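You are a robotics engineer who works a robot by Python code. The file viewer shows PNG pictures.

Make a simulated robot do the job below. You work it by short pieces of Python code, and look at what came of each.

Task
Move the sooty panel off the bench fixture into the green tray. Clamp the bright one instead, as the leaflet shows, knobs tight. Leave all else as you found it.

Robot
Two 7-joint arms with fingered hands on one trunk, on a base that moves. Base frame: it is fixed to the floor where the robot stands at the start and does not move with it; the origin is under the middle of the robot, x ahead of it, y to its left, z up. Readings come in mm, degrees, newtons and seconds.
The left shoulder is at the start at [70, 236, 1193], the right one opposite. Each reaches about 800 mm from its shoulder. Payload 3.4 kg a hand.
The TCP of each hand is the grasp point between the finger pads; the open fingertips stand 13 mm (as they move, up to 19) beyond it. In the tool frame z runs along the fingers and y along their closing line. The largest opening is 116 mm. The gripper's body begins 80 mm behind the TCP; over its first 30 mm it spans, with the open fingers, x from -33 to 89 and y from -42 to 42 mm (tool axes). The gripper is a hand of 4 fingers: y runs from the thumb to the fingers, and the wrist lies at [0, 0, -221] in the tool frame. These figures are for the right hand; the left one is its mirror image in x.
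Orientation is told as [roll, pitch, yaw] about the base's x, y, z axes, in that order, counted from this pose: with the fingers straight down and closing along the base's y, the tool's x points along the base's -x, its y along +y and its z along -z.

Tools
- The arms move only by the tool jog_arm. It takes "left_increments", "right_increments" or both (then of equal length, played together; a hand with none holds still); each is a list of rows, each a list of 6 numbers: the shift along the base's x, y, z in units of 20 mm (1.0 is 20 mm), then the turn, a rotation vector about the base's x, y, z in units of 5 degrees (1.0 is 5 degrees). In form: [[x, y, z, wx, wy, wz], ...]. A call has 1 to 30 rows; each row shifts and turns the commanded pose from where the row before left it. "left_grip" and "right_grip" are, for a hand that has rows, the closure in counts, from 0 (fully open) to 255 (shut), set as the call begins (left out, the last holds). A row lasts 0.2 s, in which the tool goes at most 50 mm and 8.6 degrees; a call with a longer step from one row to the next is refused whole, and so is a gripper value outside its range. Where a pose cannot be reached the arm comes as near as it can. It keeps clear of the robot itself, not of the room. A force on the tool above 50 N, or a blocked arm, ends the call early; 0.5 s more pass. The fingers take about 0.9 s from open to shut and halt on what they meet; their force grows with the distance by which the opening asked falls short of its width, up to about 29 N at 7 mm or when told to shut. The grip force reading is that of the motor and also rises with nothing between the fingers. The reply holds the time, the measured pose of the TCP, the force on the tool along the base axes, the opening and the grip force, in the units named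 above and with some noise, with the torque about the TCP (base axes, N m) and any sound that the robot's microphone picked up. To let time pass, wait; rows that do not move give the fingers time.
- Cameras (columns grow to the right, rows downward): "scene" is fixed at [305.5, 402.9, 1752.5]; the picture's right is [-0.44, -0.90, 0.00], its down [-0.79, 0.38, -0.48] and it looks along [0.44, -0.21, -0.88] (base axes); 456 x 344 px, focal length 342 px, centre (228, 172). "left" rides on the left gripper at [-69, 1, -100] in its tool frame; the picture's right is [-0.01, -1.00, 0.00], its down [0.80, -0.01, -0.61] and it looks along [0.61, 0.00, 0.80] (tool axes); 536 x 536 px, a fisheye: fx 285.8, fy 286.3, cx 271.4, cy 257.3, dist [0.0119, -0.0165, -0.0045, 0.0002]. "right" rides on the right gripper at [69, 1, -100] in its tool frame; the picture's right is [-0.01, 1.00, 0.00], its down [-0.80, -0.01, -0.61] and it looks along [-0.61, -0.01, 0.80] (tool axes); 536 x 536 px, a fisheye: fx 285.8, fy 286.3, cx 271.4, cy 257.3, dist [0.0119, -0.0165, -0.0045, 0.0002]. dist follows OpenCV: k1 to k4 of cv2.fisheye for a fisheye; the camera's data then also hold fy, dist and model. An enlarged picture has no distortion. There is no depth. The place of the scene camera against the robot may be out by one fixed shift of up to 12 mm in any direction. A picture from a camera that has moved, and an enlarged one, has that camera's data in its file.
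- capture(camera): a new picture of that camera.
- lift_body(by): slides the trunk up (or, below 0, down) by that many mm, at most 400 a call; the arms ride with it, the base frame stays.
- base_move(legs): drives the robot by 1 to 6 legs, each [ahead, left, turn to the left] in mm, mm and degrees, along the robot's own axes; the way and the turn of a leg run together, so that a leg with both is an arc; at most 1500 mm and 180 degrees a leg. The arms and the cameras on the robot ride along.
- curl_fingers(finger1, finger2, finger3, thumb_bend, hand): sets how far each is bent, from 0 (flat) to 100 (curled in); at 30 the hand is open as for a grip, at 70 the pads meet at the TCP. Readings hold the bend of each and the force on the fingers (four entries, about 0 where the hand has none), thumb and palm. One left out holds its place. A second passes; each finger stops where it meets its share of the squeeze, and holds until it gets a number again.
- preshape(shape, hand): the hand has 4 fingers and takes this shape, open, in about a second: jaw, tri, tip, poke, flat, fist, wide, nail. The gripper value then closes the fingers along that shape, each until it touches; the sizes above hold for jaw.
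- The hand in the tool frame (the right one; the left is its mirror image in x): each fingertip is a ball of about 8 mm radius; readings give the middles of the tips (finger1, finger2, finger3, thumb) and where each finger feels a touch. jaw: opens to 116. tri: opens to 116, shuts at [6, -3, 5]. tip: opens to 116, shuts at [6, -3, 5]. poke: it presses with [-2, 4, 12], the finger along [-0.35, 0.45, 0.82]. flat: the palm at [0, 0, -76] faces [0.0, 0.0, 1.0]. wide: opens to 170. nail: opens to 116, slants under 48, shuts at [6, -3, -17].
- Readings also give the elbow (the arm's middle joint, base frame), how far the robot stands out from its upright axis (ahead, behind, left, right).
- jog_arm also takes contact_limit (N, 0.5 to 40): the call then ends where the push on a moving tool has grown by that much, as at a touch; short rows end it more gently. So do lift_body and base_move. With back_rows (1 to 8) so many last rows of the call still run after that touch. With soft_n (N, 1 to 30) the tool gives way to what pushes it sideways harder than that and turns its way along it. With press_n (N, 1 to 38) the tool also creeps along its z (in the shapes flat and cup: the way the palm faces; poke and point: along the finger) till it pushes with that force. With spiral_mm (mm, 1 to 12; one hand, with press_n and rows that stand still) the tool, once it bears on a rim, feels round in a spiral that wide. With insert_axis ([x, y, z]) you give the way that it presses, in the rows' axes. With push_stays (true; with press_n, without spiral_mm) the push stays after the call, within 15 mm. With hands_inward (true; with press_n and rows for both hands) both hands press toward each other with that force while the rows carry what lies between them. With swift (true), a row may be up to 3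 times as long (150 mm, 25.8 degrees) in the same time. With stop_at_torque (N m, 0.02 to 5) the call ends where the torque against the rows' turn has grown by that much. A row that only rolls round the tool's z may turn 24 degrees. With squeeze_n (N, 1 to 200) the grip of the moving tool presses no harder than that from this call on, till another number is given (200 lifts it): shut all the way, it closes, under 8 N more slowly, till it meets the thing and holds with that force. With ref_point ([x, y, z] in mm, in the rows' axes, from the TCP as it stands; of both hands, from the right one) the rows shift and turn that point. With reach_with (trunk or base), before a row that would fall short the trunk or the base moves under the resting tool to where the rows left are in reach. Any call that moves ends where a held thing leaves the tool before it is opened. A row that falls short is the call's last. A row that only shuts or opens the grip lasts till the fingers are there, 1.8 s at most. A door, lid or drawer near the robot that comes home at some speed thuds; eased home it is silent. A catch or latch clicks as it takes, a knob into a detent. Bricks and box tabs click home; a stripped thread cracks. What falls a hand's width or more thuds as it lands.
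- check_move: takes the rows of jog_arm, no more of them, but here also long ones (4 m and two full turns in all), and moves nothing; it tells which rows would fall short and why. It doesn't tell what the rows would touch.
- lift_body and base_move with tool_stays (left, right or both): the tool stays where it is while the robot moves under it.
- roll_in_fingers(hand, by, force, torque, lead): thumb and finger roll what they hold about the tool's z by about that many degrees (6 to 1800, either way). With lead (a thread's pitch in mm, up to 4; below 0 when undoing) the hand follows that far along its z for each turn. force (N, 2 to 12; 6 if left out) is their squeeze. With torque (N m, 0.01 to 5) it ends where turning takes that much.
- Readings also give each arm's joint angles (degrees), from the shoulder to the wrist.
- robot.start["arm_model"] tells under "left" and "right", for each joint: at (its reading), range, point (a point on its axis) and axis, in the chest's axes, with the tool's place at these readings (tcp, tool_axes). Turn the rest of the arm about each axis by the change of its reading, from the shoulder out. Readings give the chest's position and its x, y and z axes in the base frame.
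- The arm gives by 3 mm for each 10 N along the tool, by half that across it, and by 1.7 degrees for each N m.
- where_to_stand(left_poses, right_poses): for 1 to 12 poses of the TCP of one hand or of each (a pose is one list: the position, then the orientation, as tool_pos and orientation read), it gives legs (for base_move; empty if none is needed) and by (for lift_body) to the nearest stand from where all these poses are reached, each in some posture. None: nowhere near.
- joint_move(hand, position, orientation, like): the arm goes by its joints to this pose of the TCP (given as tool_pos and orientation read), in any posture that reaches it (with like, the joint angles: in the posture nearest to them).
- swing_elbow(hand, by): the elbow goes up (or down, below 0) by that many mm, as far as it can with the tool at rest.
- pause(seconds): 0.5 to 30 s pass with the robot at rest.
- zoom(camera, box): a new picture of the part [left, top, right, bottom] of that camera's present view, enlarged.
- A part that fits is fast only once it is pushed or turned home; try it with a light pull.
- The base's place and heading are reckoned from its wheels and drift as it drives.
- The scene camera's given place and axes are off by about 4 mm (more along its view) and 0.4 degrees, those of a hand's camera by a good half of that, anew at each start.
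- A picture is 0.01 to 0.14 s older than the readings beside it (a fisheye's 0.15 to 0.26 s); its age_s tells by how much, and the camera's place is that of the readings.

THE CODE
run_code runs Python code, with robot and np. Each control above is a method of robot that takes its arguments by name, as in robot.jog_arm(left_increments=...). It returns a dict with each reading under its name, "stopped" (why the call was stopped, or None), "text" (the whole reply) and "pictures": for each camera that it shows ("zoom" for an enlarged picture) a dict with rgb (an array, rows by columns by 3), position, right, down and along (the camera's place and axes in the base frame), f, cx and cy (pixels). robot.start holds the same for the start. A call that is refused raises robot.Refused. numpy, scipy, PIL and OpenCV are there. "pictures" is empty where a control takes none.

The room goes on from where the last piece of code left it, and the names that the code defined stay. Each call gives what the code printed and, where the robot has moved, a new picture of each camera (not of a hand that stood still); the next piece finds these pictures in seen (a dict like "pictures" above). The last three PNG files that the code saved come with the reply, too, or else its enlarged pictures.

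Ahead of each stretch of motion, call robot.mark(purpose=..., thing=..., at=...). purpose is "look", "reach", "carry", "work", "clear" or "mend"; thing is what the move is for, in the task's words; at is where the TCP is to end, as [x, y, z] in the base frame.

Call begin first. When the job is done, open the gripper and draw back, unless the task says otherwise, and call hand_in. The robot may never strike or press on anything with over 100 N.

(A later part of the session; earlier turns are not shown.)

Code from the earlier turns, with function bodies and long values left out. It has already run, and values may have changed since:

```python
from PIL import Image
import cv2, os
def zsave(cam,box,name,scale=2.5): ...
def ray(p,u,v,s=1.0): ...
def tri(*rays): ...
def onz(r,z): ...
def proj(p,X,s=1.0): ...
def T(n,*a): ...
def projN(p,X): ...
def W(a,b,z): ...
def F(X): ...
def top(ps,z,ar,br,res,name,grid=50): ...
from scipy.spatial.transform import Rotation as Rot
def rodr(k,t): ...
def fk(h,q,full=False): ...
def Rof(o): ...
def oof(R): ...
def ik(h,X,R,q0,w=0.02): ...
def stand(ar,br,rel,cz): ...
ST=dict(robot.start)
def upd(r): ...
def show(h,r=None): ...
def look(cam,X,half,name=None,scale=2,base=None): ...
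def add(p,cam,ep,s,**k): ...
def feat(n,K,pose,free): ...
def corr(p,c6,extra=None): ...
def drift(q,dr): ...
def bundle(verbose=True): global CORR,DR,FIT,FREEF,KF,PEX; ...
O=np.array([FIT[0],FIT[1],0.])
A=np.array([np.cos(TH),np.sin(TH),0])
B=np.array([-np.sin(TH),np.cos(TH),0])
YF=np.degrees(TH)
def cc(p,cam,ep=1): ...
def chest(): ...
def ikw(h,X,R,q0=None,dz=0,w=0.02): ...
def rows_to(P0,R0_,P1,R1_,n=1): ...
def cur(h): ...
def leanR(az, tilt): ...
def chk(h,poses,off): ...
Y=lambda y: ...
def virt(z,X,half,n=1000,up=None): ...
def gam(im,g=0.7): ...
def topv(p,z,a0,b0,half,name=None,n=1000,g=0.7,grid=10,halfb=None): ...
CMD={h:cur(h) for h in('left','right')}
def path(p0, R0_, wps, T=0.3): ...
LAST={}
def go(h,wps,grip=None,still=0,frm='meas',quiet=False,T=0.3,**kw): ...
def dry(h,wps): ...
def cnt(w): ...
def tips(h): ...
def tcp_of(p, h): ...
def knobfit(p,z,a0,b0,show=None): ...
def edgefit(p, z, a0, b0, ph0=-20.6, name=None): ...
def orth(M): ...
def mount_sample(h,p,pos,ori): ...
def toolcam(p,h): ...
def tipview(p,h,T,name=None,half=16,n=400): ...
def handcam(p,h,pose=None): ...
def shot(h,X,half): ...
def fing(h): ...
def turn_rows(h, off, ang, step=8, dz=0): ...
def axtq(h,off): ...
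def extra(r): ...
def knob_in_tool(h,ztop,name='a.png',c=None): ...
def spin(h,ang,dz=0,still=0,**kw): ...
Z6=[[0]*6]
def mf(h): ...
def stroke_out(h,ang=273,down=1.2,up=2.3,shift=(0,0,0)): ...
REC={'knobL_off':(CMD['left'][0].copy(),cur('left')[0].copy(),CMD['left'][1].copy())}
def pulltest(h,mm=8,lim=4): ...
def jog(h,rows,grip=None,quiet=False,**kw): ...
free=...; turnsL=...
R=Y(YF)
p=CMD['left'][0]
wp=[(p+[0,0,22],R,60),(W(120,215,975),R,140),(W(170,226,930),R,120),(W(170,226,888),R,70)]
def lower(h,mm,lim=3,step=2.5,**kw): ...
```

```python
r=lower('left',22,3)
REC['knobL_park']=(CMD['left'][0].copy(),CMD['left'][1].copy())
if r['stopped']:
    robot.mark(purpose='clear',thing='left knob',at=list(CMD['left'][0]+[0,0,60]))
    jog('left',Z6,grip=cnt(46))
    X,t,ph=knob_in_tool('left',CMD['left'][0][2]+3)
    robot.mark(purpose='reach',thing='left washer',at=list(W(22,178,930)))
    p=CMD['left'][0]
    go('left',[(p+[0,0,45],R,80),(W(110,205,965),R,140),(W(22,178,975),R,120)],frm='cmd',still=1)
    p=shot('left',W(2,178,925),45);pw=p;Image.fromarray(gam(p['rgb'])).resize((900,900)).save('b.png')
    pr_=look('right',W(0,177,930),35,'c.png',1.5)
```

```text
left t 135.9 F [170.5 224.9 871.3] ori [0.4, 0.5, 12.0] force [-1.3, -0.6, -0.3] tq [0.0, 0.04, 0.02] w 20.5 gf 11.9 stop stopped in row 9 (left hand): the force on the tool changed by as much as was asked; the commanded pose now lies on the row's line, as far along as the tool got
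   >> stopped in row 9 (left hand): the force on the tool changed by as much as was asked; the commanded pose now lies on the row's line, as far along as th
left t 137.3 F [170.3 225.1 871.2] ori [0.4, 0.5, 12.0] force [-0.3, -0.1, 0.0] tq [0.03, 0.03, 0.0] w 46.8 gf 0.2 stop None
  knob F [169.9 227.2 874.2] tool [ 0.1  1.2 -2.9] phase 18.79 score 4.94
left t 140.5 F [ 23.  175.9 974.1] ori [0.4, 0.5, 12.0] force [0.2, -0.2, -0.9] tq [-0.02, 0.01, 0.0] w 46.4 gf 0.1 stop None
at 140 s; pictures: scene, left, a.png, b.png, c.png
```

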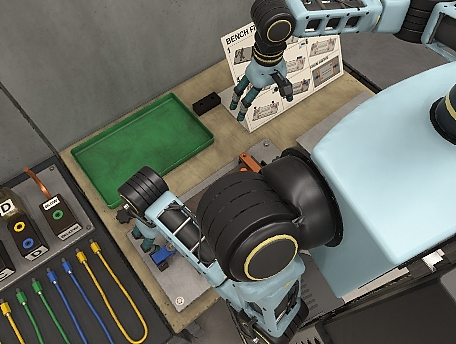

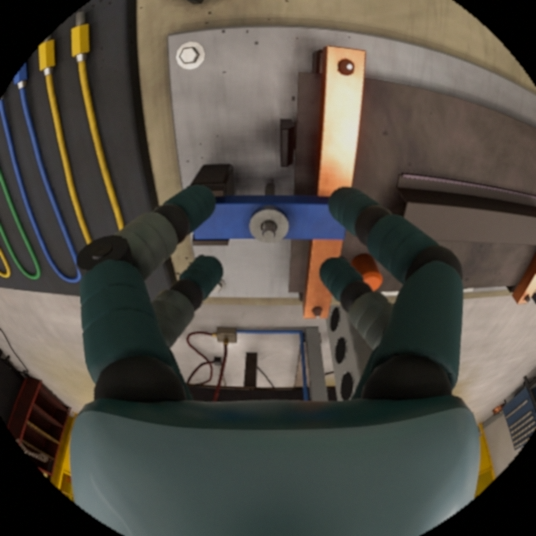

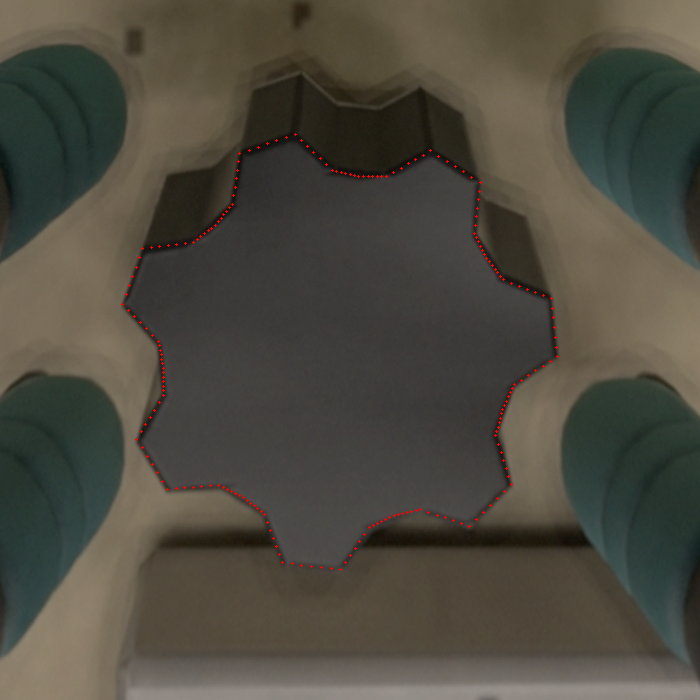

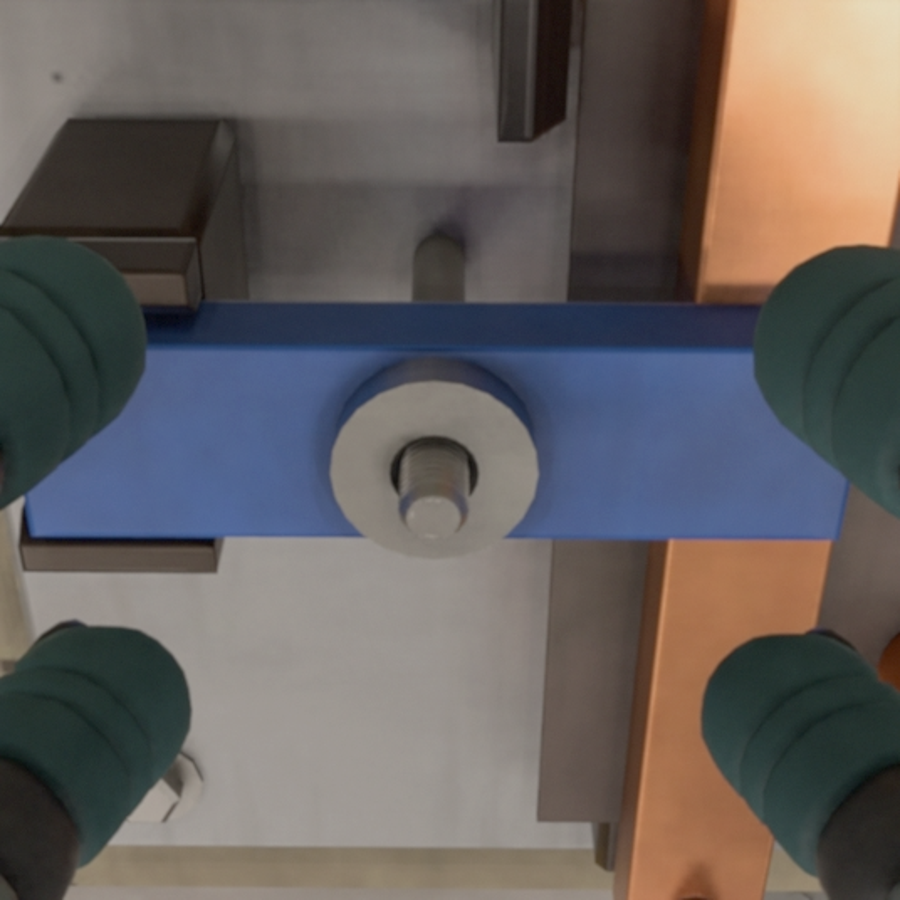

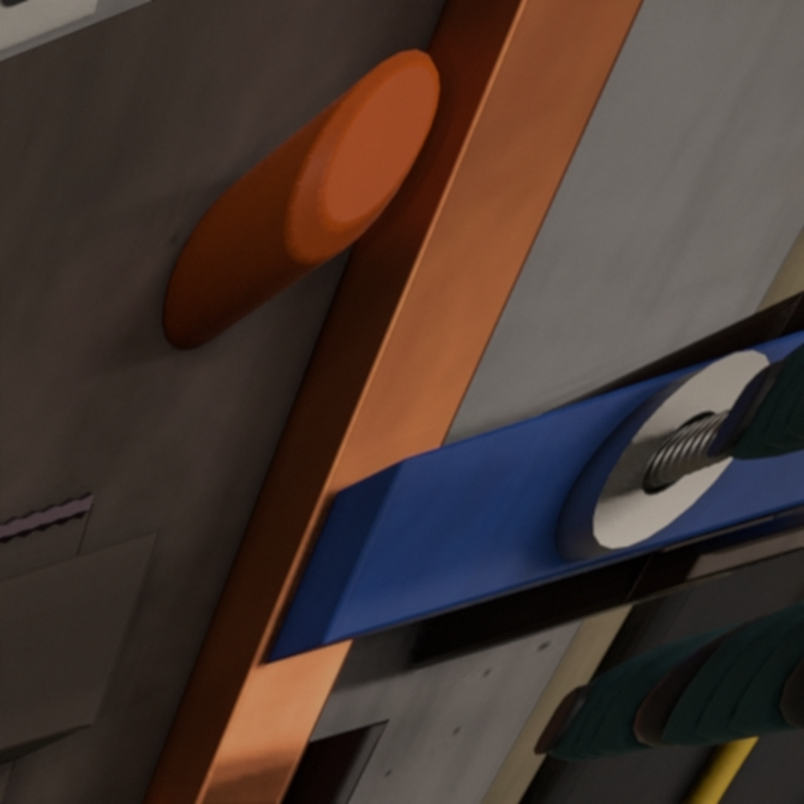

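```python
s9=900/536
for z_ in (921,922,923): print('clamp edges',z_,F(onz(ray(pw,300,349,s9),z_)),F(onz(ray(pw,300,537,s9),z_)))
def z_at_a(r,a):
    o,d=r;t=(a-(o-O)@A)/(d@A);return F(o+t*d)
ac=(F(onz(ray(pw,300,349,s9),922))[0]+F(onz(ray(pw,300,537,s9),922))[0])/2;print('a centre',ac)
wl=z_at_a(ray(pw,330,466,s9),ac);wr=z_at_a(ray(pw,539,468,s9),ac);print('washer',wl,wr)
print('stud top',z_at_a(ray(pw,433,516,s9),ac),'stud foot',z_at_a(ray(pw,440,253,s9),ac))
robot.mark(purpose='reach',thing='left washer',at=list(W(22,178,930)))
r=upd(robot.preshape(shape='nail',hand='left'));print(r['left_fingertips'])
go('left',[(W(ac-19.2,178.6,955),R,50)],frm='cmd',grip=cnt(34),still=1);fing('left')
```

```text
clamp edges 921 [ 15.1 195.4 921. ] [-10.4 196.9 921. ]
clamp edges 922 [ 15.6 195.3 922. ] [ -9.7 196.8 922. ]
clamp edges 923 [ 16.1 195.2 923. ] [ -9.1 196.6 923. ]
a centre 2.9333269974523093
washer [  2.9 192.2 926.1] [  2.9 168.3 926.3]
stud top [  2.9 180.3 936.4] stud foot [  2.9 180.3 867. ]
[[-19.3, 65.5, 5.2], [19.0, 64.8, 5.5], [18.5, -65.1, 4.7], [-19.0, -65.4, 4.8]]
left t 143.4 F [-16.  176.  953.7] ori [0.4, 0.5, 12.0] force [-0.7, -0.3, -0.2] tq [0.0, -0.01, 0.04] w 32.6 gf 0.0 stop None
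  bend [63.0, 63.0, 63.0, 48.0] ff [0.0, 0.0, 0.1, 0.0, 0.0, 0.0] tips [[-18.6, 24.3, -18.1], [18.4, 23.3, -17.7], [18.5, -24.6, -17.2], [-19.2, -25.2, -16.5]] touch [[-15.9, 15.6, 3.8], [15.3, 14.7, 4.2], [15.8, -12.0, 4.2], [-15.7, -14.2, 3.9]] mean [0.14, 0.14, 0.23]
at 143 s; pictures: scene, left
```

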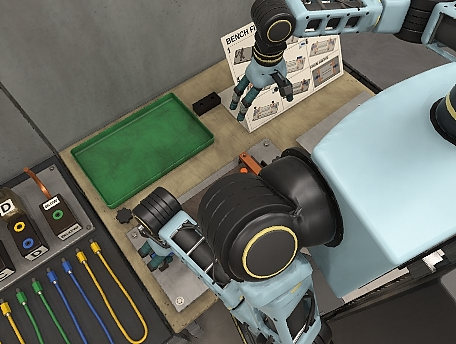

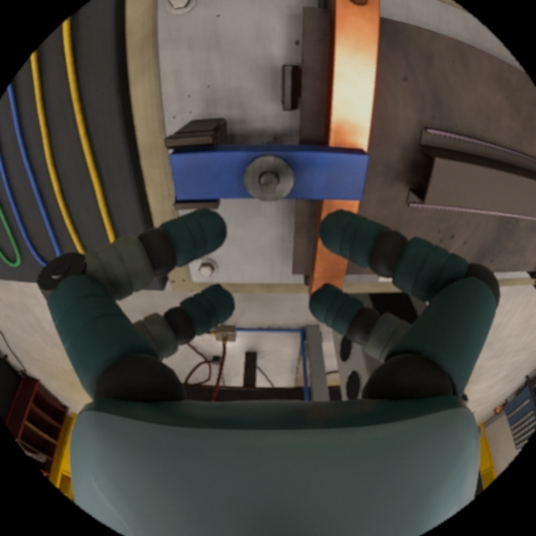

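```python
def upd(r):
    if 'left_tool_pos' in r:
        for k in list(ST):
            if k.endswith(('_touch','_mean force')): del ST[k]
    for k,v in r.items():
        if k not in('pictures','text'): ST[k]=v
    return r
from scipy.ndimage import map_coordinates
def circfit(p,z,a0,b0,r0,rng=4,half=25,name=None,arc=(0,360),chan=None,free_r=True):
    n=int(half*20);im=topv(p,z,a0,b0,half,n=n,grid=0,g=1.0);g=cv2.GaussianBlur(im.astype(np.float32),(0,0),1.5)
    from scipy.optimize import minimize
    t=np.radians(np.linspace(arc[0],arc[1],90,endpoint=False))
    def samp(ca,cb,r): 
        rr=(a0+half-(ca+r*np.cos(t)))*10-.5;c_=(b0+half-(cb+r*np.sin(t)))*10-.5
        return np.stack([map_coordinates(g[...,k],[rr,c_],order=1) for k in range(3)],1)
    def cost(x): 
        r=x[2] if free_r else r0
        return -np.sqrt(np.linalg.norm(samp(x[0],x[1],r-.35)-samp(x[0],x[1],r+.35),axis=1)+1).mean()
    best=min((cost([a0+i,b0+j,r0]),a0+i,b0+j) for i in np.arange(-rng,rng+.1,.5) for j in np.arange(-rng,rng+.1,.5))
    x0=np.array([best[1],best[2],r0]);s=minimize(cost,x0,method='Nelder-Mead',options=dict(initial_simplex=np.vstack([x0,x0+np.diag([.3,.3,.2])])))
    x=s.x.copy()
    if not free_r: x[2]=r0
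    vis=gam(im)
    for tt in t: cv2.circle(vis,(int((b0+half-x[1]-x[2]*np.sin(tt))*10),int((a0+half-x[0]-x[2]*np.cos(tt))*10)),1,(255,0,0),-1)
    if name: Image.fromarray(vis).save(name)
    return x.round(2),vis
def mid(h,pair=(0,3)):
    T=tips(h);m=(T[pair[0]]+T[pair[1]])/2;return CMD[h][0]+cur(h)[1]@m,m
p=shot('left',W(3,179,926),30);x,_=circfit(p,926.5,3,179,12,name='a.png');print(x.tolist(),F(mid('left')[0]))
d=W(x[0],x[1],0)-(CMD['left'][0]+R@np.array([-19,0,0]));d[2]=917.5-CMD['left'][0][2];print(d)
go('left',[(CMD['left'][0]+d,R,45)],frm='cmd',still=1)
p=shot('left',W(3,179,926),35);x,_=circfit(p,926.5,x[0],x[1],12,name='b.png',half=35);print(x.tolist(),F(mid('left')[0]),F(CMD['left'][0]))
Image.fromarray(gam(p['rgb'])).resize((800,800)).save('c.png')
```

```text
[2.94, 180.59, 11.87] [  2.8 177.9 972.1]
[ -0.2   2.  -37.5]
left t 145.3 F [-15.5 179.8 918.4] ori [0.4, 0.5, 12.0] force [0.6, 0.0, 0.7] tq [-0.04, 0.01, -0.05] w 33.5 gf 0.1 stop None
[4.14, 178.56, 11.73] [  3.2 180.7 934.1] [-16.1 180.6 917.5]
at 145 s; pictures: scene, left, a.png, b.png, c.png
```

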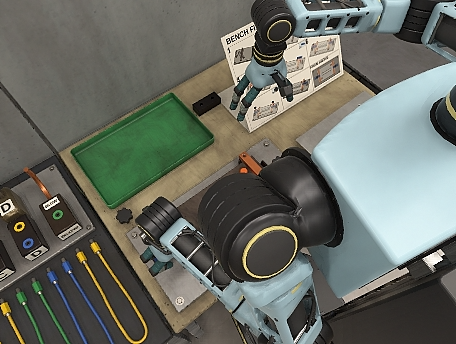

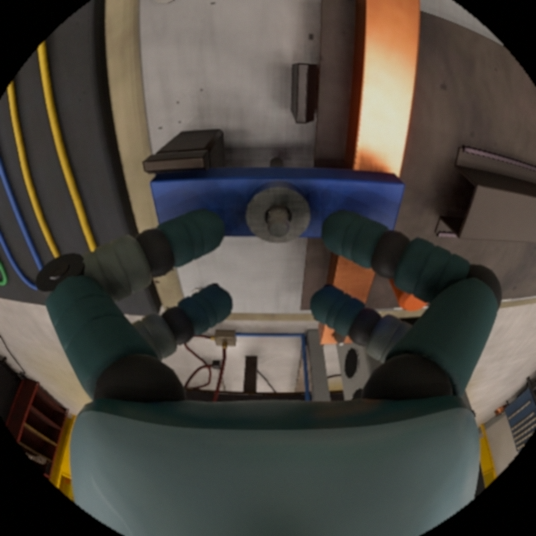

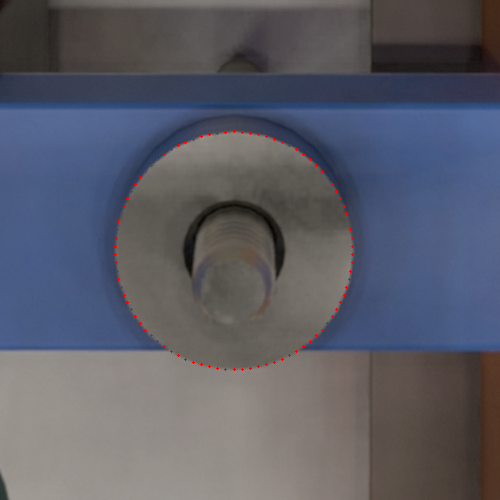

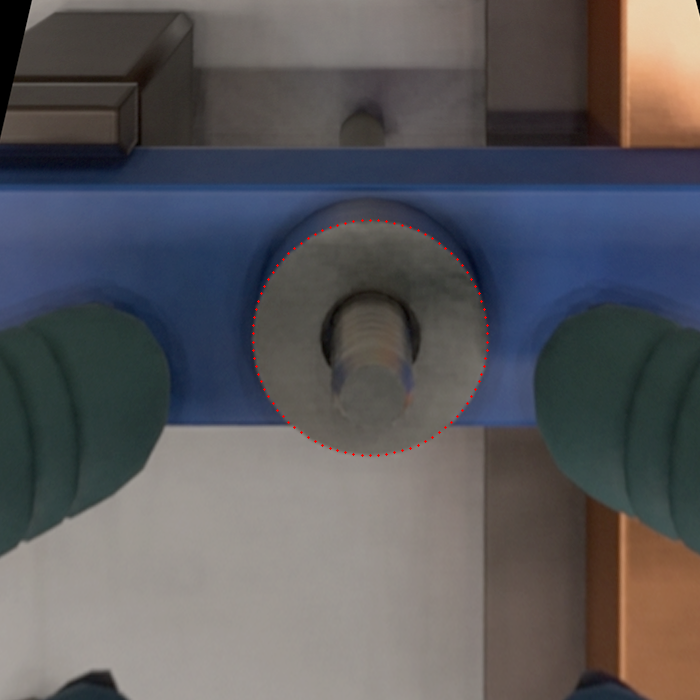

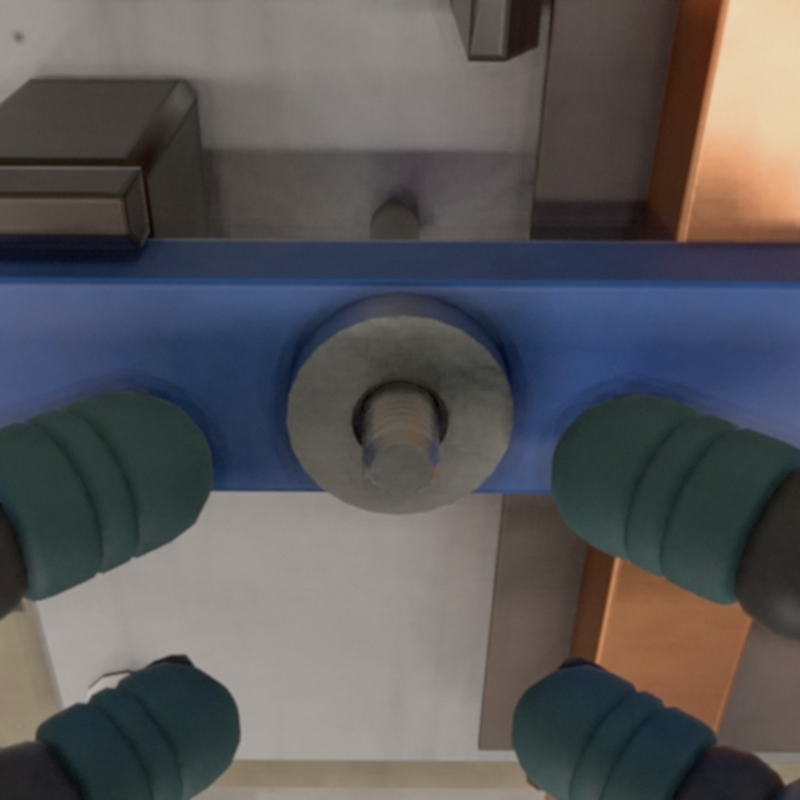

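```python
xy=CMD['left'][0]-1.2*B
r=jog('left',[list(np.r_[-1.2*B/20,0,0,0])]+Z6*3,press_n=3);fing('left')
r=jog('left',Z6*3,grip=255,squeeze_n=5,press_n=3);fing('left')
CMD['left']=(np.array([xy[0],xy[1],ST['left_tool_pos'][2]]),R)
p=shot('left',W(3,179,926),35);Image.fromarray(gam(p['rgb'])).resize((800,800)).save('c.png')
```

```text
left t 146.4 F [-14.8 178.8 913.3] ori [0.4, 0.5, 12.0] force [-0.3, -0.1, 0.3] tq [-0.02, 0.01, 0.0] w 33.5 gf 0.0 stop None
  bend [62.0, 62.0, 62.0, 48.0] ff [0.0, 0.0, 0.1, 0.0, 0.1, 0.1] tips [[-19.0, 26.0, -17.0], [18.5, 23.8, -16.4], [18.5, -24.6, -17.2], [-19.2, -25.2, -16.5]] touch None mean [-0.02, 0.23, 0.1]
left t 148.5 F [-14.7 179.  913.6] ori [0.4, 0.3, 12.1] force [0.4, -1.0, 3.2] tq [0.03, -0.09, -0.03] w 10.5 gf 4.5 stop None
  bend [71.0, 76.0, 76.0, 48.0] ff [2.1, 0.1, 0.0, 0.1, 3.6, 0.0] tips [[-19.6, 15.0, -19.5], [19.8, 6.6, -18.0], [18.4, -6.6, -19.2], [-18.7, -14.4, -17.6]] touch [[-18.8, 12.6, -11.2], None, None, [-18.2, -11.8, -11.5]] mean [-0.46, -0.76, 2.04]
at 148 s; pictures: scene, left, c.png
```

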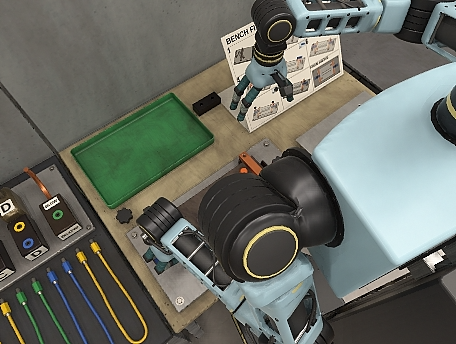

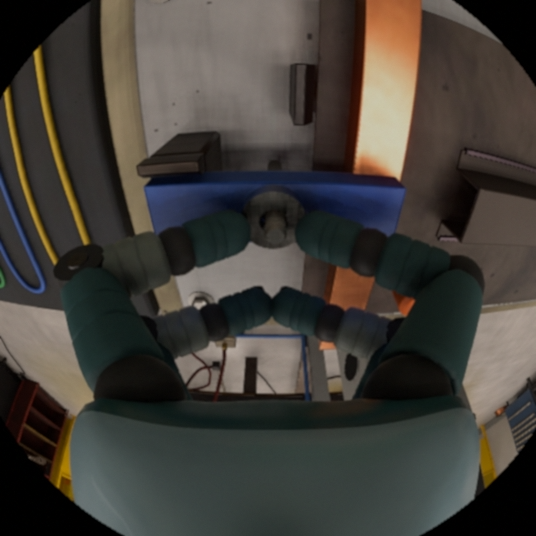

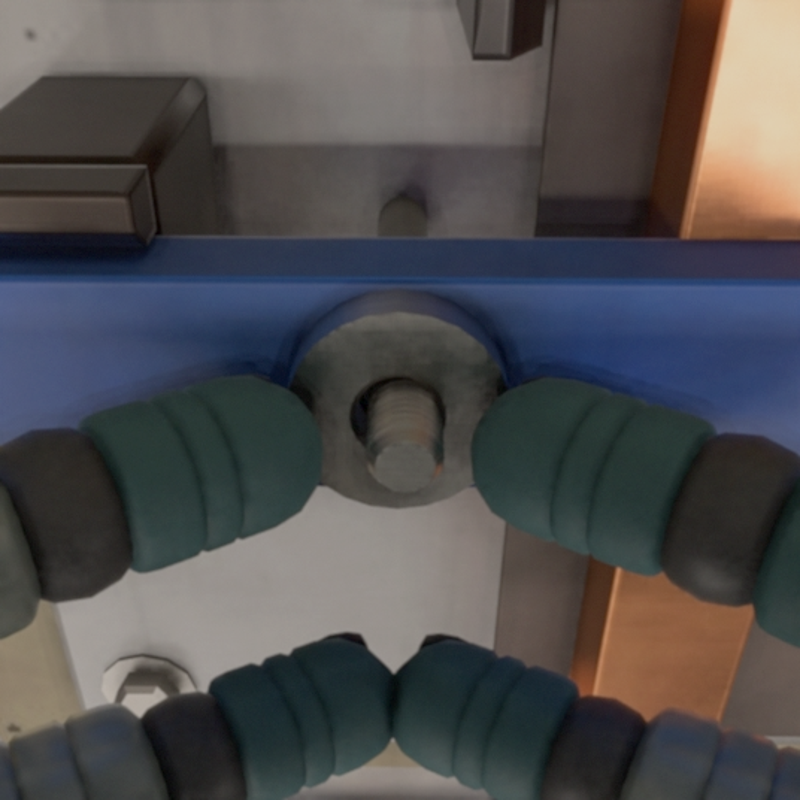

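```python
robot.mark(purpose='mend',thing='left washer',at=list(CMD['left'][0]))
r=jog('left',[[0,0,0.05,0,0,0]]+Z6,grip=cnt(33),quiet=True)
r=jog('left',Z6*9,press_n=3);fing('left')
p=shot('left',W(3,179,926),35);Image.fromarray(gam(p['rgb'])).resize((800,800)).save('b.png')
```

```text
left t 151.3 F [-14.2 178.6 911.5] ori [0.3, 0.2, 12.0] force [1.8, -0.8, 3.9] tq [-0.06, -0.09, 0.02] w 32.6 gf 0.0 stop None
  bend [62.0, 62.0, 62.0, 48.0] ff [0.1, 0.0, 0.1, 0.0, 3.7, 0.1] tips [[-19.2, 24.2, -16.3], [18.2, 23.7, -16.3], [19.6, -23.4, -16.9], [-19.4, -24.3, -16.7]] touch [None, None, None, [-19.0, -23.8, -7.6]] mean [0.5, -0.02, 1.94]
at 151 s; pictures: scene, left, b.png
```

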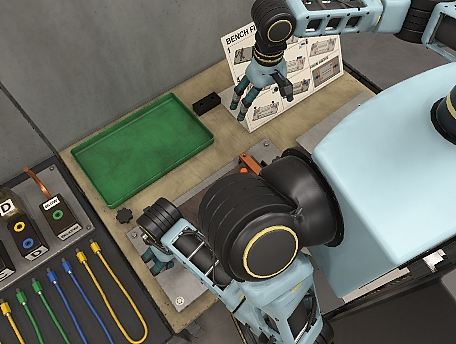

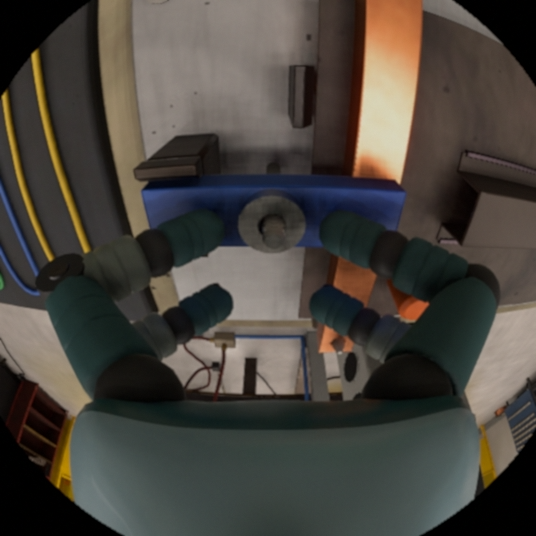

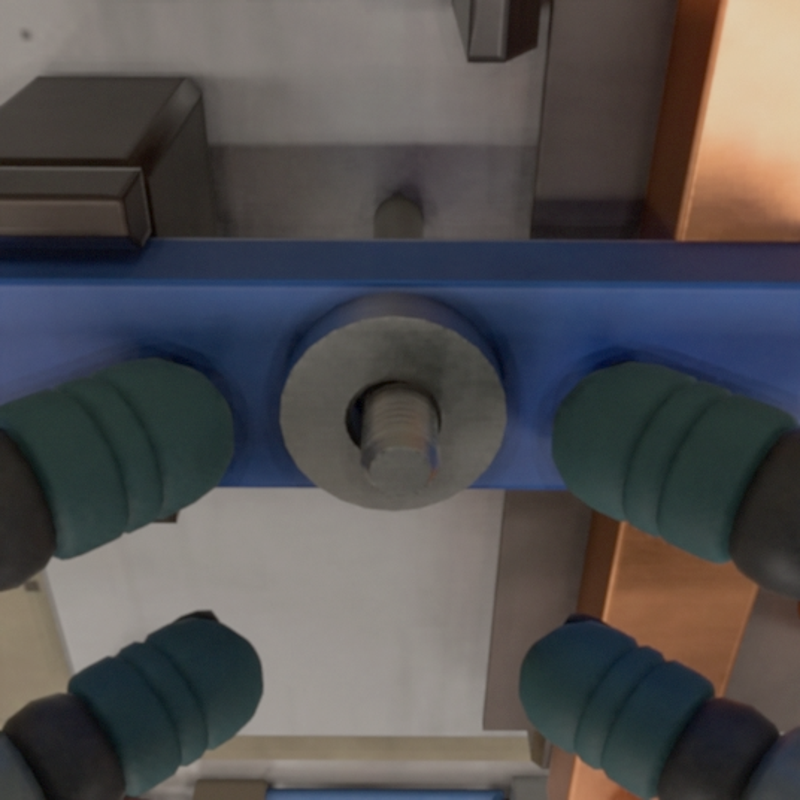

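```python
REC['clampL_top_nailz']=911.5
robot.mark(purpose='reach',thing='left washer',at=list(CMD['left'][0]))
r=jog('left',Z6*4,grip=255,squeeze_n=5,press_n=3);fing('left')
CMD['left']=(np.array([xy[0],xy[1],ST['left_tool_pos'][2]]),R)
REC['washL']=(CMD['left'][0].copy(),R.copy(),ST.get('left_touch'))
robot.mark(purpose='carry',thing='left washer',at=list(W(151,158,843)))
r=jog('left',[[0,0,0.15,0,0,0]]+[[0,0,0.3,0,0,0]]*4+Z6);fing('left')
p=shot('left',CMD['left'][0]+R@[-19,0,-8],35);Image.fromarray(gam(p['rgb'])).resize((800,800)).save('b.png')
```

```text
left t 152.8 F [-15.1 180.1 911.7] ori [0.3, 0.3, 12.1] force [-0.2, -0.1, 2.7] tq [-0.01, -0.05, -0.01] w 14.3 gf 5.1 stop None
  bend [68.0, 75.0, 76.0, 48.0] ff [1.7, 0.0, 0.0, 0.0, 1.7, 0.1] tips [[-19.5, 17.8, -18.2], [18.1, 6.3, -16.1], [18.6, -6.9, -16.6], [-19.3, -19.2, -18.3]] touch [[-20.6, 13.2, -9.9], None, None, [-18.8, -14.3, -11.4]] mean [-0.14, -0.47, 2.33]
left t 154.0 F [-15.4 179.3 919.7] ori [0.4, 0.5, 12.1] force [1.0, -1.2, 0.3] tq [0.04, 0.0, -0.01] w 2.4 gf 0.1 stop stopped in row 4 (left hand): the held thing left the tool; the commanded pose is now the measured one
   >> stopped in row 4 (left hand): the held thing left the tool; the commanded pose is now the measured one
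  bend [74.0, 76.0, 76.0, 48.0] ff [0.0, 0.0, 0.0, 0.1, 1.1, 0.0] tips [[-19.3, 10.1, -18.5], [18.9, 7.3, -15.8], [19.0, -5.9, -16.6], [-19.2, -12.1, -16.7]] touch [None, None, None, [-18.8, -6.4, -13.6]] mean None
at 154 s; pictures: scene, left, b.png
```

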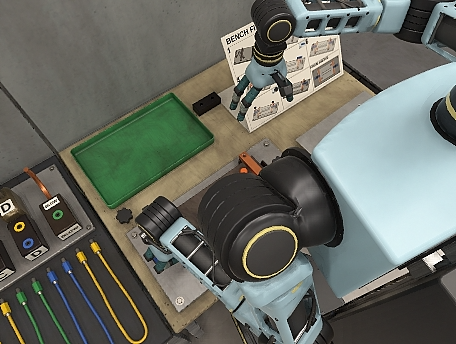

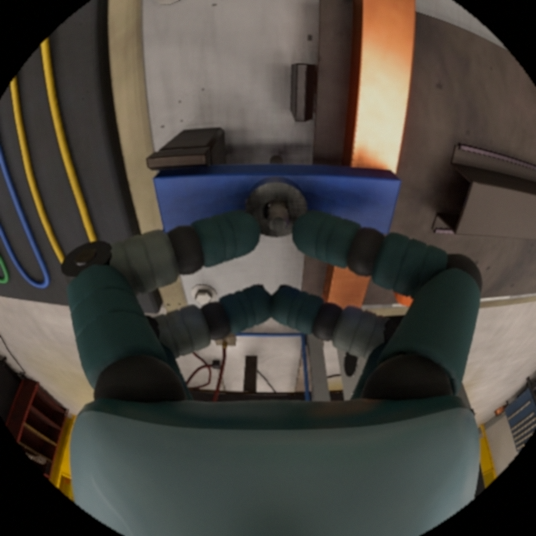

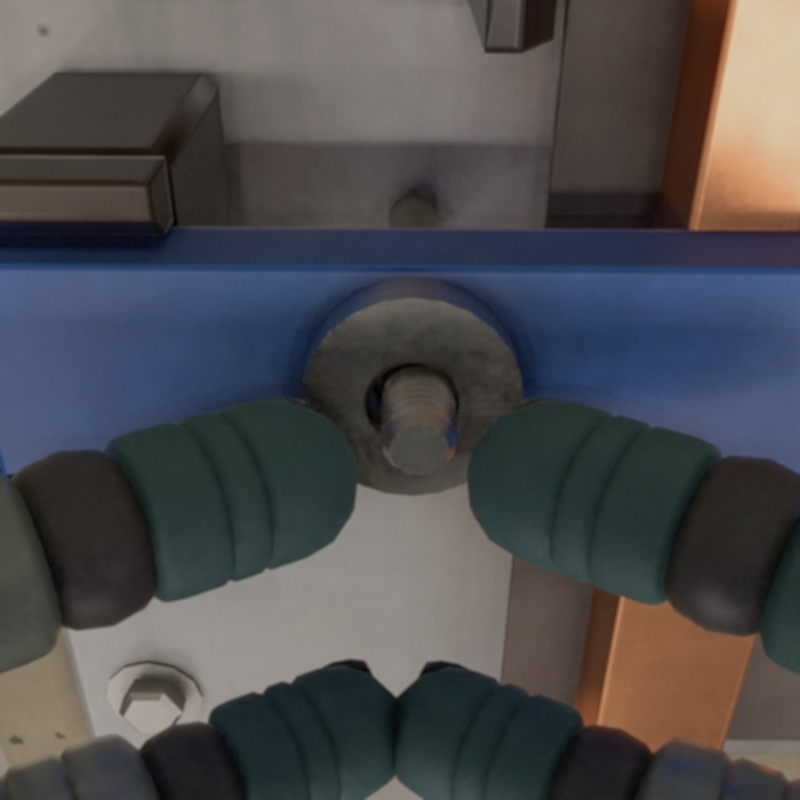

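```python
robot.mark(purpose='mend',thing='left washer',at=list(REC['washL'][0]))
CMD['left']=(np.array([xy[0],xy[1],ST['left_tool_pos'][2]]),R)
r=jog('left',Z6+[[0,0,-0.15,0,0,0]]*2,grip=cnt(33),quiet=True)
r=jog('left',Z6*7,press_n=3);fing('left')
r=jog('left',Z6*10,grip=255,squeeze_n=6,press_n=2.5);fing('left')
p=shot('left',CMD['left'][0]+R@[-19,0,-8],35);Image.fromarray(gam(p['rgb'])).resize((800,800)).save('b.png')
```

```text
left t 157.1 F [-14.6 178.9 912.3] ori [0.5, 0.2, 12.1] force [0.6, -0.5, 3.0] tq [-0.04, -0.05, 0.02] w 32.7 gf 0.0 stop None
  bend [62.0, 62.0, 62.0, 48.0] ff [0.0, 0.0, 0.0, 0.0, 2.5, 0.1] tips [[-18.2, 23.9, -16.6], [19.8, 25.6, -16.9], [19.0, -24.9, -17.3], [-19.4, -24.9, -16.3]] touch [None, None, None, [-19.1, -22.9, -7.6]] mean [0.2, -0.08, 1.55]
left t 159.9 F [-15.1 178.8 911.9] ori [0.5, 0.3, 12.1] force [-0.2, -1.1, 2.9] tq [0.03, -0.07, 0.02] w 11.6 gf 4.7 stop None
  bend [70.0, 76.0, 76.0, 48.0] ff [3.7, 0.0, 0.0, 0.0, 3.9, 0.0] tips [[-18.7, 16.7, -18.2], [18.8, 7.3, -19.3], [18.5, -5.9, -19.2], [-18.2, -16.6, -17.6]] touch [[-20.0, 11.7, -13.1], None, None, [-19.7, -11.3, -14.3]] mean [-0.52, -0.52, 2.28]
at 160 s; pictures: scene, left, b.png
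```

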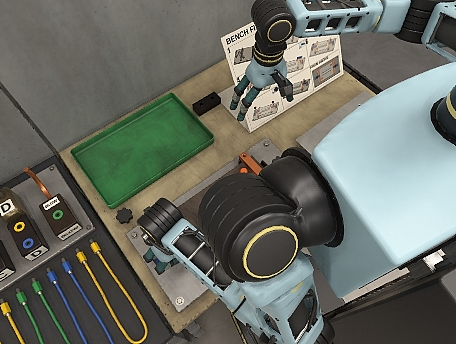

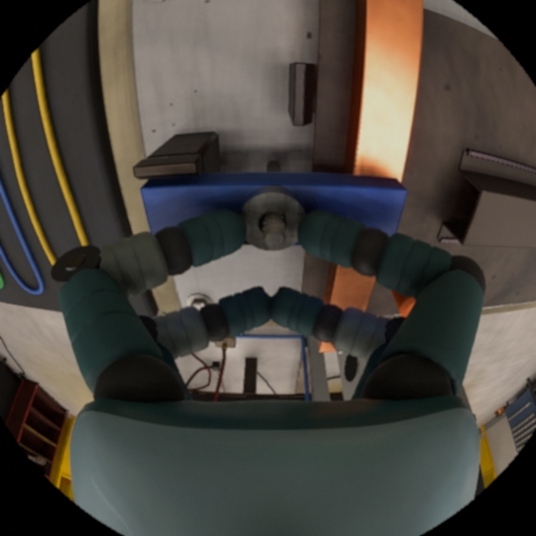

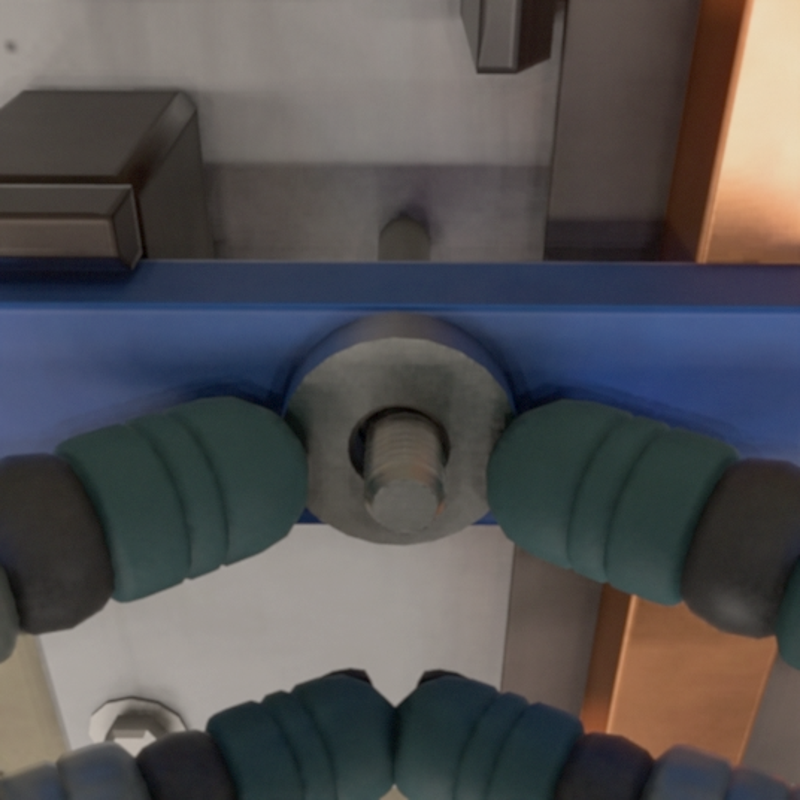

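```python
CMD['left']=(np.array([xy[0],xy[1],ST['left_tool_pos'][2]]),R)
robot.mark(purpose='mend',thing='left washer',at=[xy[0],xy[1],933])
r=jog('left',Z6+[[0,0,0.6,0,0,0]]*3,grip=cnt(36),quiet=True)
r=upd(robot.preshape(shape='jaw',hand='left'))
go('left',[(np.array([xy[0],xy[1],938]),R,20)],frm='cmd',grip=cnt(36),quiet=True)
r=lower('left',10,2.5,2);fing('left')
p=shot('left',W(3,179,926),35);x,_=circfit(p,925.5,3,179,12,name='a.png',half=35);print(x.tolist(),F(mid('left')[0]),F(CMD['left'][0]))
```

```text
left t 166.3 F [-13.5 178.  934.5] ori [0.3, 0.3, 12.1] force [0.5, 1.0, -0.3] tq [-0.01, 0.02, 0.0] w 36.0 gf 0.1 stop stopped in row 3 (left hand): the force on the tool changed by as much as was asked; the commanded pose now lies on the row's line, as far along as the tool got
   >> stopped in row 3 (left hand): the force on the tool changed by as much as was asked; the commanded pose now lies on the row's line, as far along as th
  bend [57.0, 57.0, 58.0, 58.0] ff [0.0, 0.0, 0.0, 0.1, 0.0, 0.0] tips [[-19.1, 25.6, 4.6], [19.3, 25.7, 5.3], [18.8, -25.8, 4.5], [-19.1, -26.1, 5.5]] touch None mean None
[2.37, 179.92, 11.98] [  3.  179.1 929.3] [-16.1 179.4 934.5]
at 166 s; pictures: scene, left, a.png
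```

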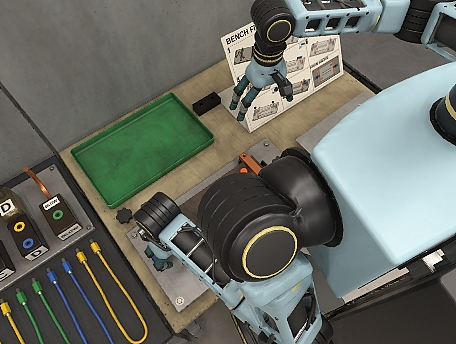

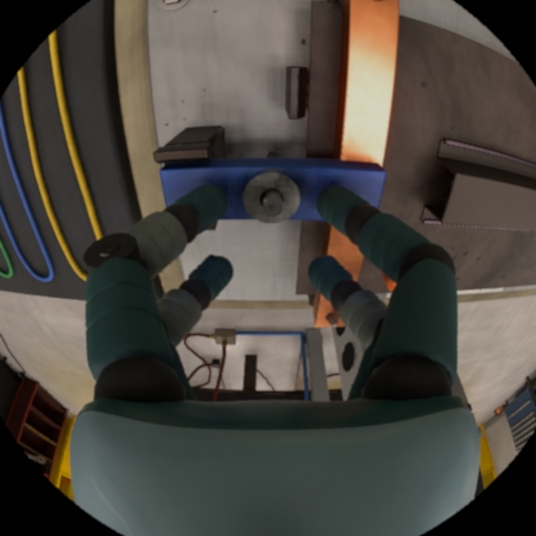

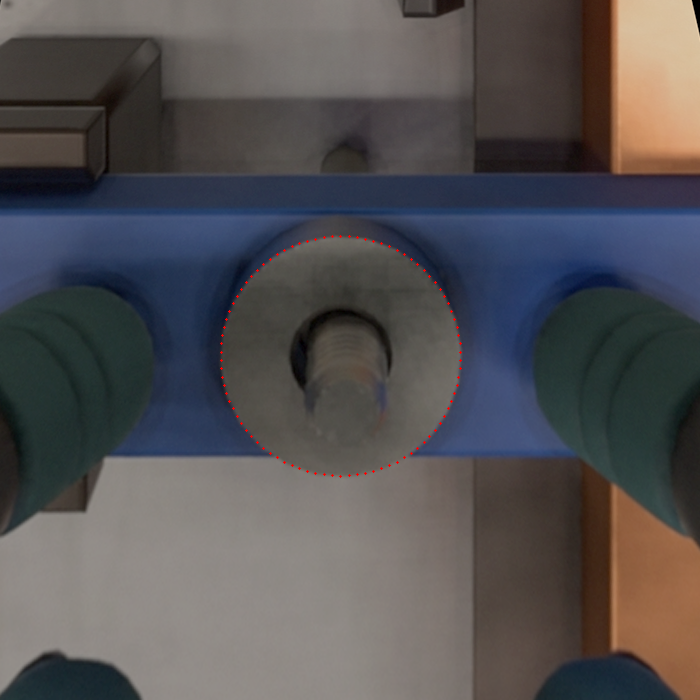

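```python
robot.mark(purpose='reach',thing='left washer',at=list(CMD['left'][0]))
r=jog('left',Z6*7,press_n=2);fing('left')
r=jog('left',Z6*9,grip=255,squeeze_n=8,press_n=1.5);fing('left')
p=shot('left',W(3,179,926),35);x,_=circfit(p,925.5,3,179,12,name='a.png',half=35);print(x.tolist(),F(mid('left')[0]),F(CMD['left'][0]))
```

```text
left t 167.9 F [-14.5 177.4 934.9] ori [0.3, 0.3, 12.1] force [0.3, -0.1, 1.5] tq [-0.04, -0.07, 0.05] w 35.8 gf 0.0 stop None
  bend [57.0, 57.0, 58.0, 58.0] ff [0.0, 0.1, 0.0, 0.1, 1.7, 0.0] tips [[-19.1, 25.6, 4.6], [19.3, 25.7, 5.3], [18.8, -25.8, 4.5], [-19.1, -26.1, 5.5]] touch [None, None, None, [-20.0, -28.8, 14.2]] mean [0.37, 0.13, 1.97]
left t 169.9 F [-13.9 177.9 935.1] ori [0.4, 0.3, 12.0] force [0.3, -0.8, 3.2] tq [0.05, -0.01, -0.04] w 11.6 gf 5.2 stop None
  bend [65.0, 71.0, 71.0, 64.0] ff [3.8, 0.0, 0.0, 0.0, 3.6, 0.0] tips [[-18.4, 16.1, 4.3], [19.6, 6.0, 3.9], [18.6, -5.8, 4.1], [-19.1, -16.4, 4.0]] touch [[-17.0, 11.9, 9.1], None, None, [-19.7, -11.5, 9.0]] mean [-0.1, -0.12, 2.15]
[2.17, 179.55, 12.0] [  2.7 179.1 930.9] [-16.1 179.4 935.1]
at 170 s; pictures: scene, left, a.png
```

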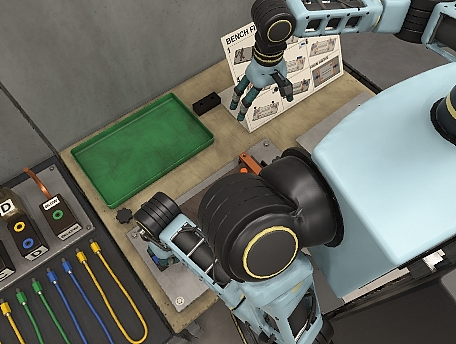

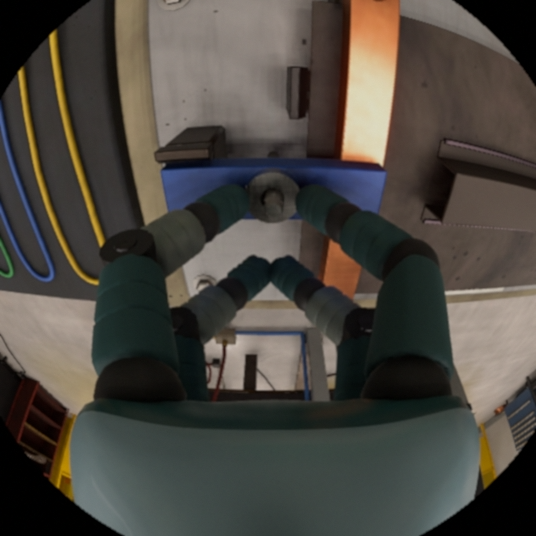

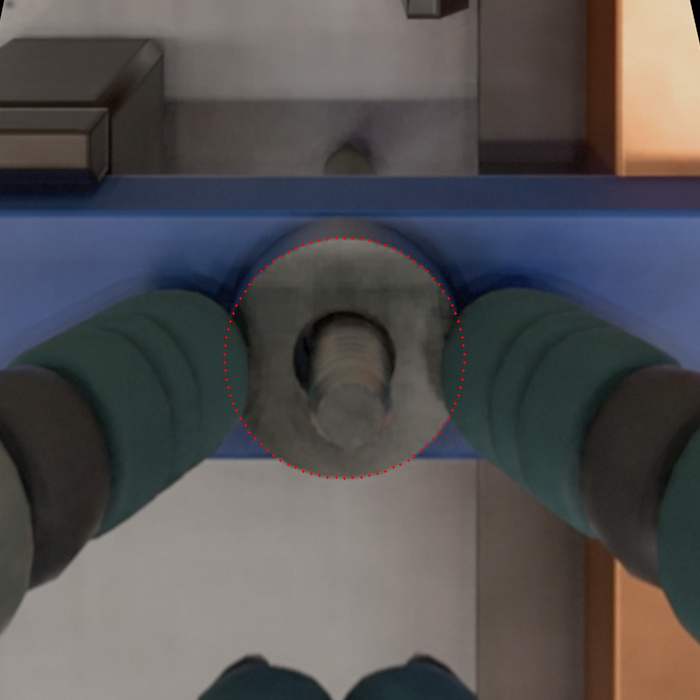

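```python
robot.mark(purpose='carry',thing='left washer',at=list(W(151,158,866)))
r=jog('left',[[0,0,0.1,0,0,0]]*3+Z6*2);fing('left')
def held_circ(h,c,r0,name=None,half=20,**kw):
    # circle held in the hand: c = guess in the tool frame
    Rt=cur(h)[1];X=CMD[h][0]+Rt@np.array(c,float);fa=F(X);p=shot(h,X,half*1.3)
    x,vis=circfit(p,X[2],fa[0],fa[1],r0,name=name,half=half,**kw)
    X1=W(x[0],x[1],X[2]);X2=p['position']+(X1-p['position'])*r0/x[2]
    print('  circle tool',Rt.T@(X1-CMD[h][0]),'r',x[2].round(2),'by size',Rt.T@(X2-CMD[h][0]))
    return X1,X2,p
held_circ('left',[-18.5,0,9.5],12,'a.png')
r=upd(robot.pause(seconds=1.5));fing('left')
held_circ('left',[-18.5,0,9.5],12,'b.png');
```

```text
left t 171.0 F [-14.4 178.3 940.1] ori [0.4, 0.4, 12.1] force [0.4, -0.1, -0.5] tq [-0.03, 0.02, 0.0] w 8.8 gf 7.6 stop None
  bend [69.0, 71.0, 71.0, 65.0] ff [4.5, 0.0, 0.0, 0.1, 4.6, 0.0] tips [[-19.7, 10.7, 2.2], [19.6, 6.0, 3.9], [19.4, -4.4, 3.6], [-18.8, -11.9, 3.4]] touch [[-16.7, 11.2, 12.2], None, None, [-20.3, -12.8, 12.2]] mean [-0.12, -0.03, 0.44]
  circle tool [-19.5  -0.4   9.5] r 11.68 by size [-18.   -0.5  12.5]
  bend [69.0, 71.0, 71.0, 65.0] ff [4.5, 0.0, 0.0, 0.2, 4.5, 0.0] tips [[-19.7, 10.7, 2.2], [19.6, 6.0, 3.9], [19.4, -4.4, 3.6], [-18.8, -11.9, 3.4]] touch [[-16.4, 11.0, 11.6], None, None, [-20.8, -13.3, 12.1]] mean [0.05, 0.06, -0.21]
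  circle tool [-19.4  -0.5   9.5] r 11.7 by size [-18.1  -0.5  12.3]
at 173 s; pictures: scene, left, a.png, b.png
```

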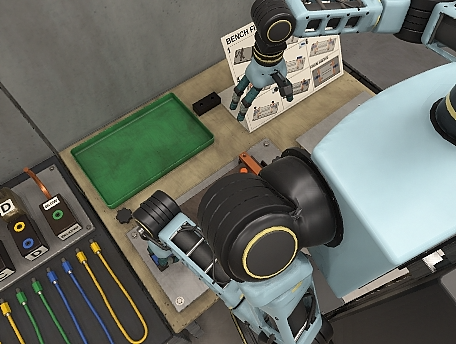

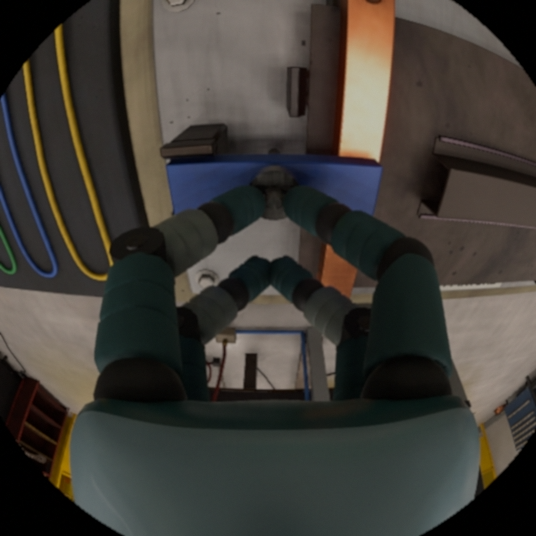

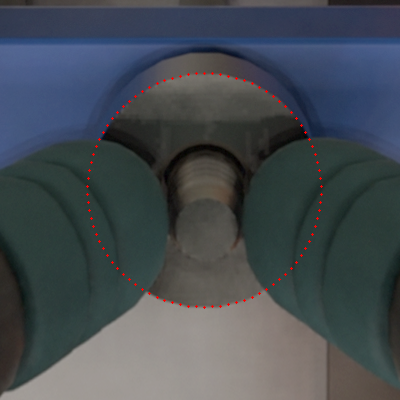

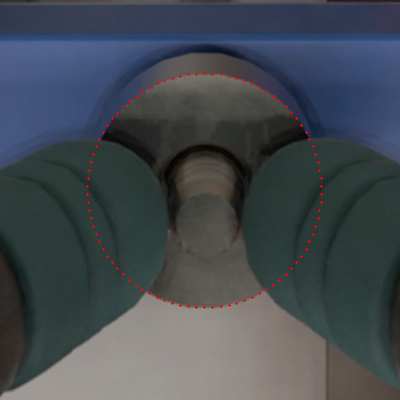

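```python
robot.mark(purpose='mend',thing='left washer',at=list(CMD['left'][0]-[0,0,4]))
r=jog('left',Z6*9,press_n=6);fing('left')
held_circ('left',[-18.5,0,10.5],12,'a.png')
robot.mark(purpose='carry',thing='left washer',at=list(W(151,158,866)))
r=jog('left',[[0,0,0.1,0,0,0]]*3+Z6*2);fing('left')
held_circ('left',[-18.5,0,10.5],12,'b.png');
```

```text
left t 174.5 F [-12.9 177.2 936.8] ori [0.5, 0.1, 12.1] force [0.1, 0.4, 7.0] tq [0.04, -0.12, 0.0] w 9.4 gf 7.6 stop None
  bend [69.0, 71.0, 71.0, 65.0] ff [7.8, 0.1, 0.0, 0.0, 6.7, 0.0] tips [[-19.7, 10.7, 2.2], [19.6, 6.0, 3.9], [19.4, -4.4, 3.6], [-18.8, -11.9, 3.4]] touch [[-18.0, 11.3, 11.6], None, None, [-20.1, -12.5, 10.4]] mean [0.41, 0.36, 3.82]
  circle tool [-18.8  -0.3  10.5] r 11.81 by size [-18.   -0.4  12.3]
left t 175.6 F [-14.9 177.  940. ] ori [0.3, 0.4, 12.0] force [0.4, -0.9, -0.4] tq [0.0, 0.01, -0.03] w 9.3 gf 7.4 stop None
  bend [69.0, 71.0, 71.0, 65.0] ff [4.9, 0.0, 0.1, 0.0, 4.7, 0.0] tips [[-19.7, 10.7, 2.2], [19.6, 6.0, 3.9], [19.4, -4.4, 3.6], [-18.8, -11.9, 3.4]] touch [[-17.1, 10.9, 12.3], None, None, [-20.4, -11.7, 12.2]] mean [0.03, 0.17, 0.08]
  circle tool [-18.9  -0.2  10.5] r 11.84 by size [-18.2  -0.2  12. ]
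at 176 s; pictures: scene, a.png, b.png
```

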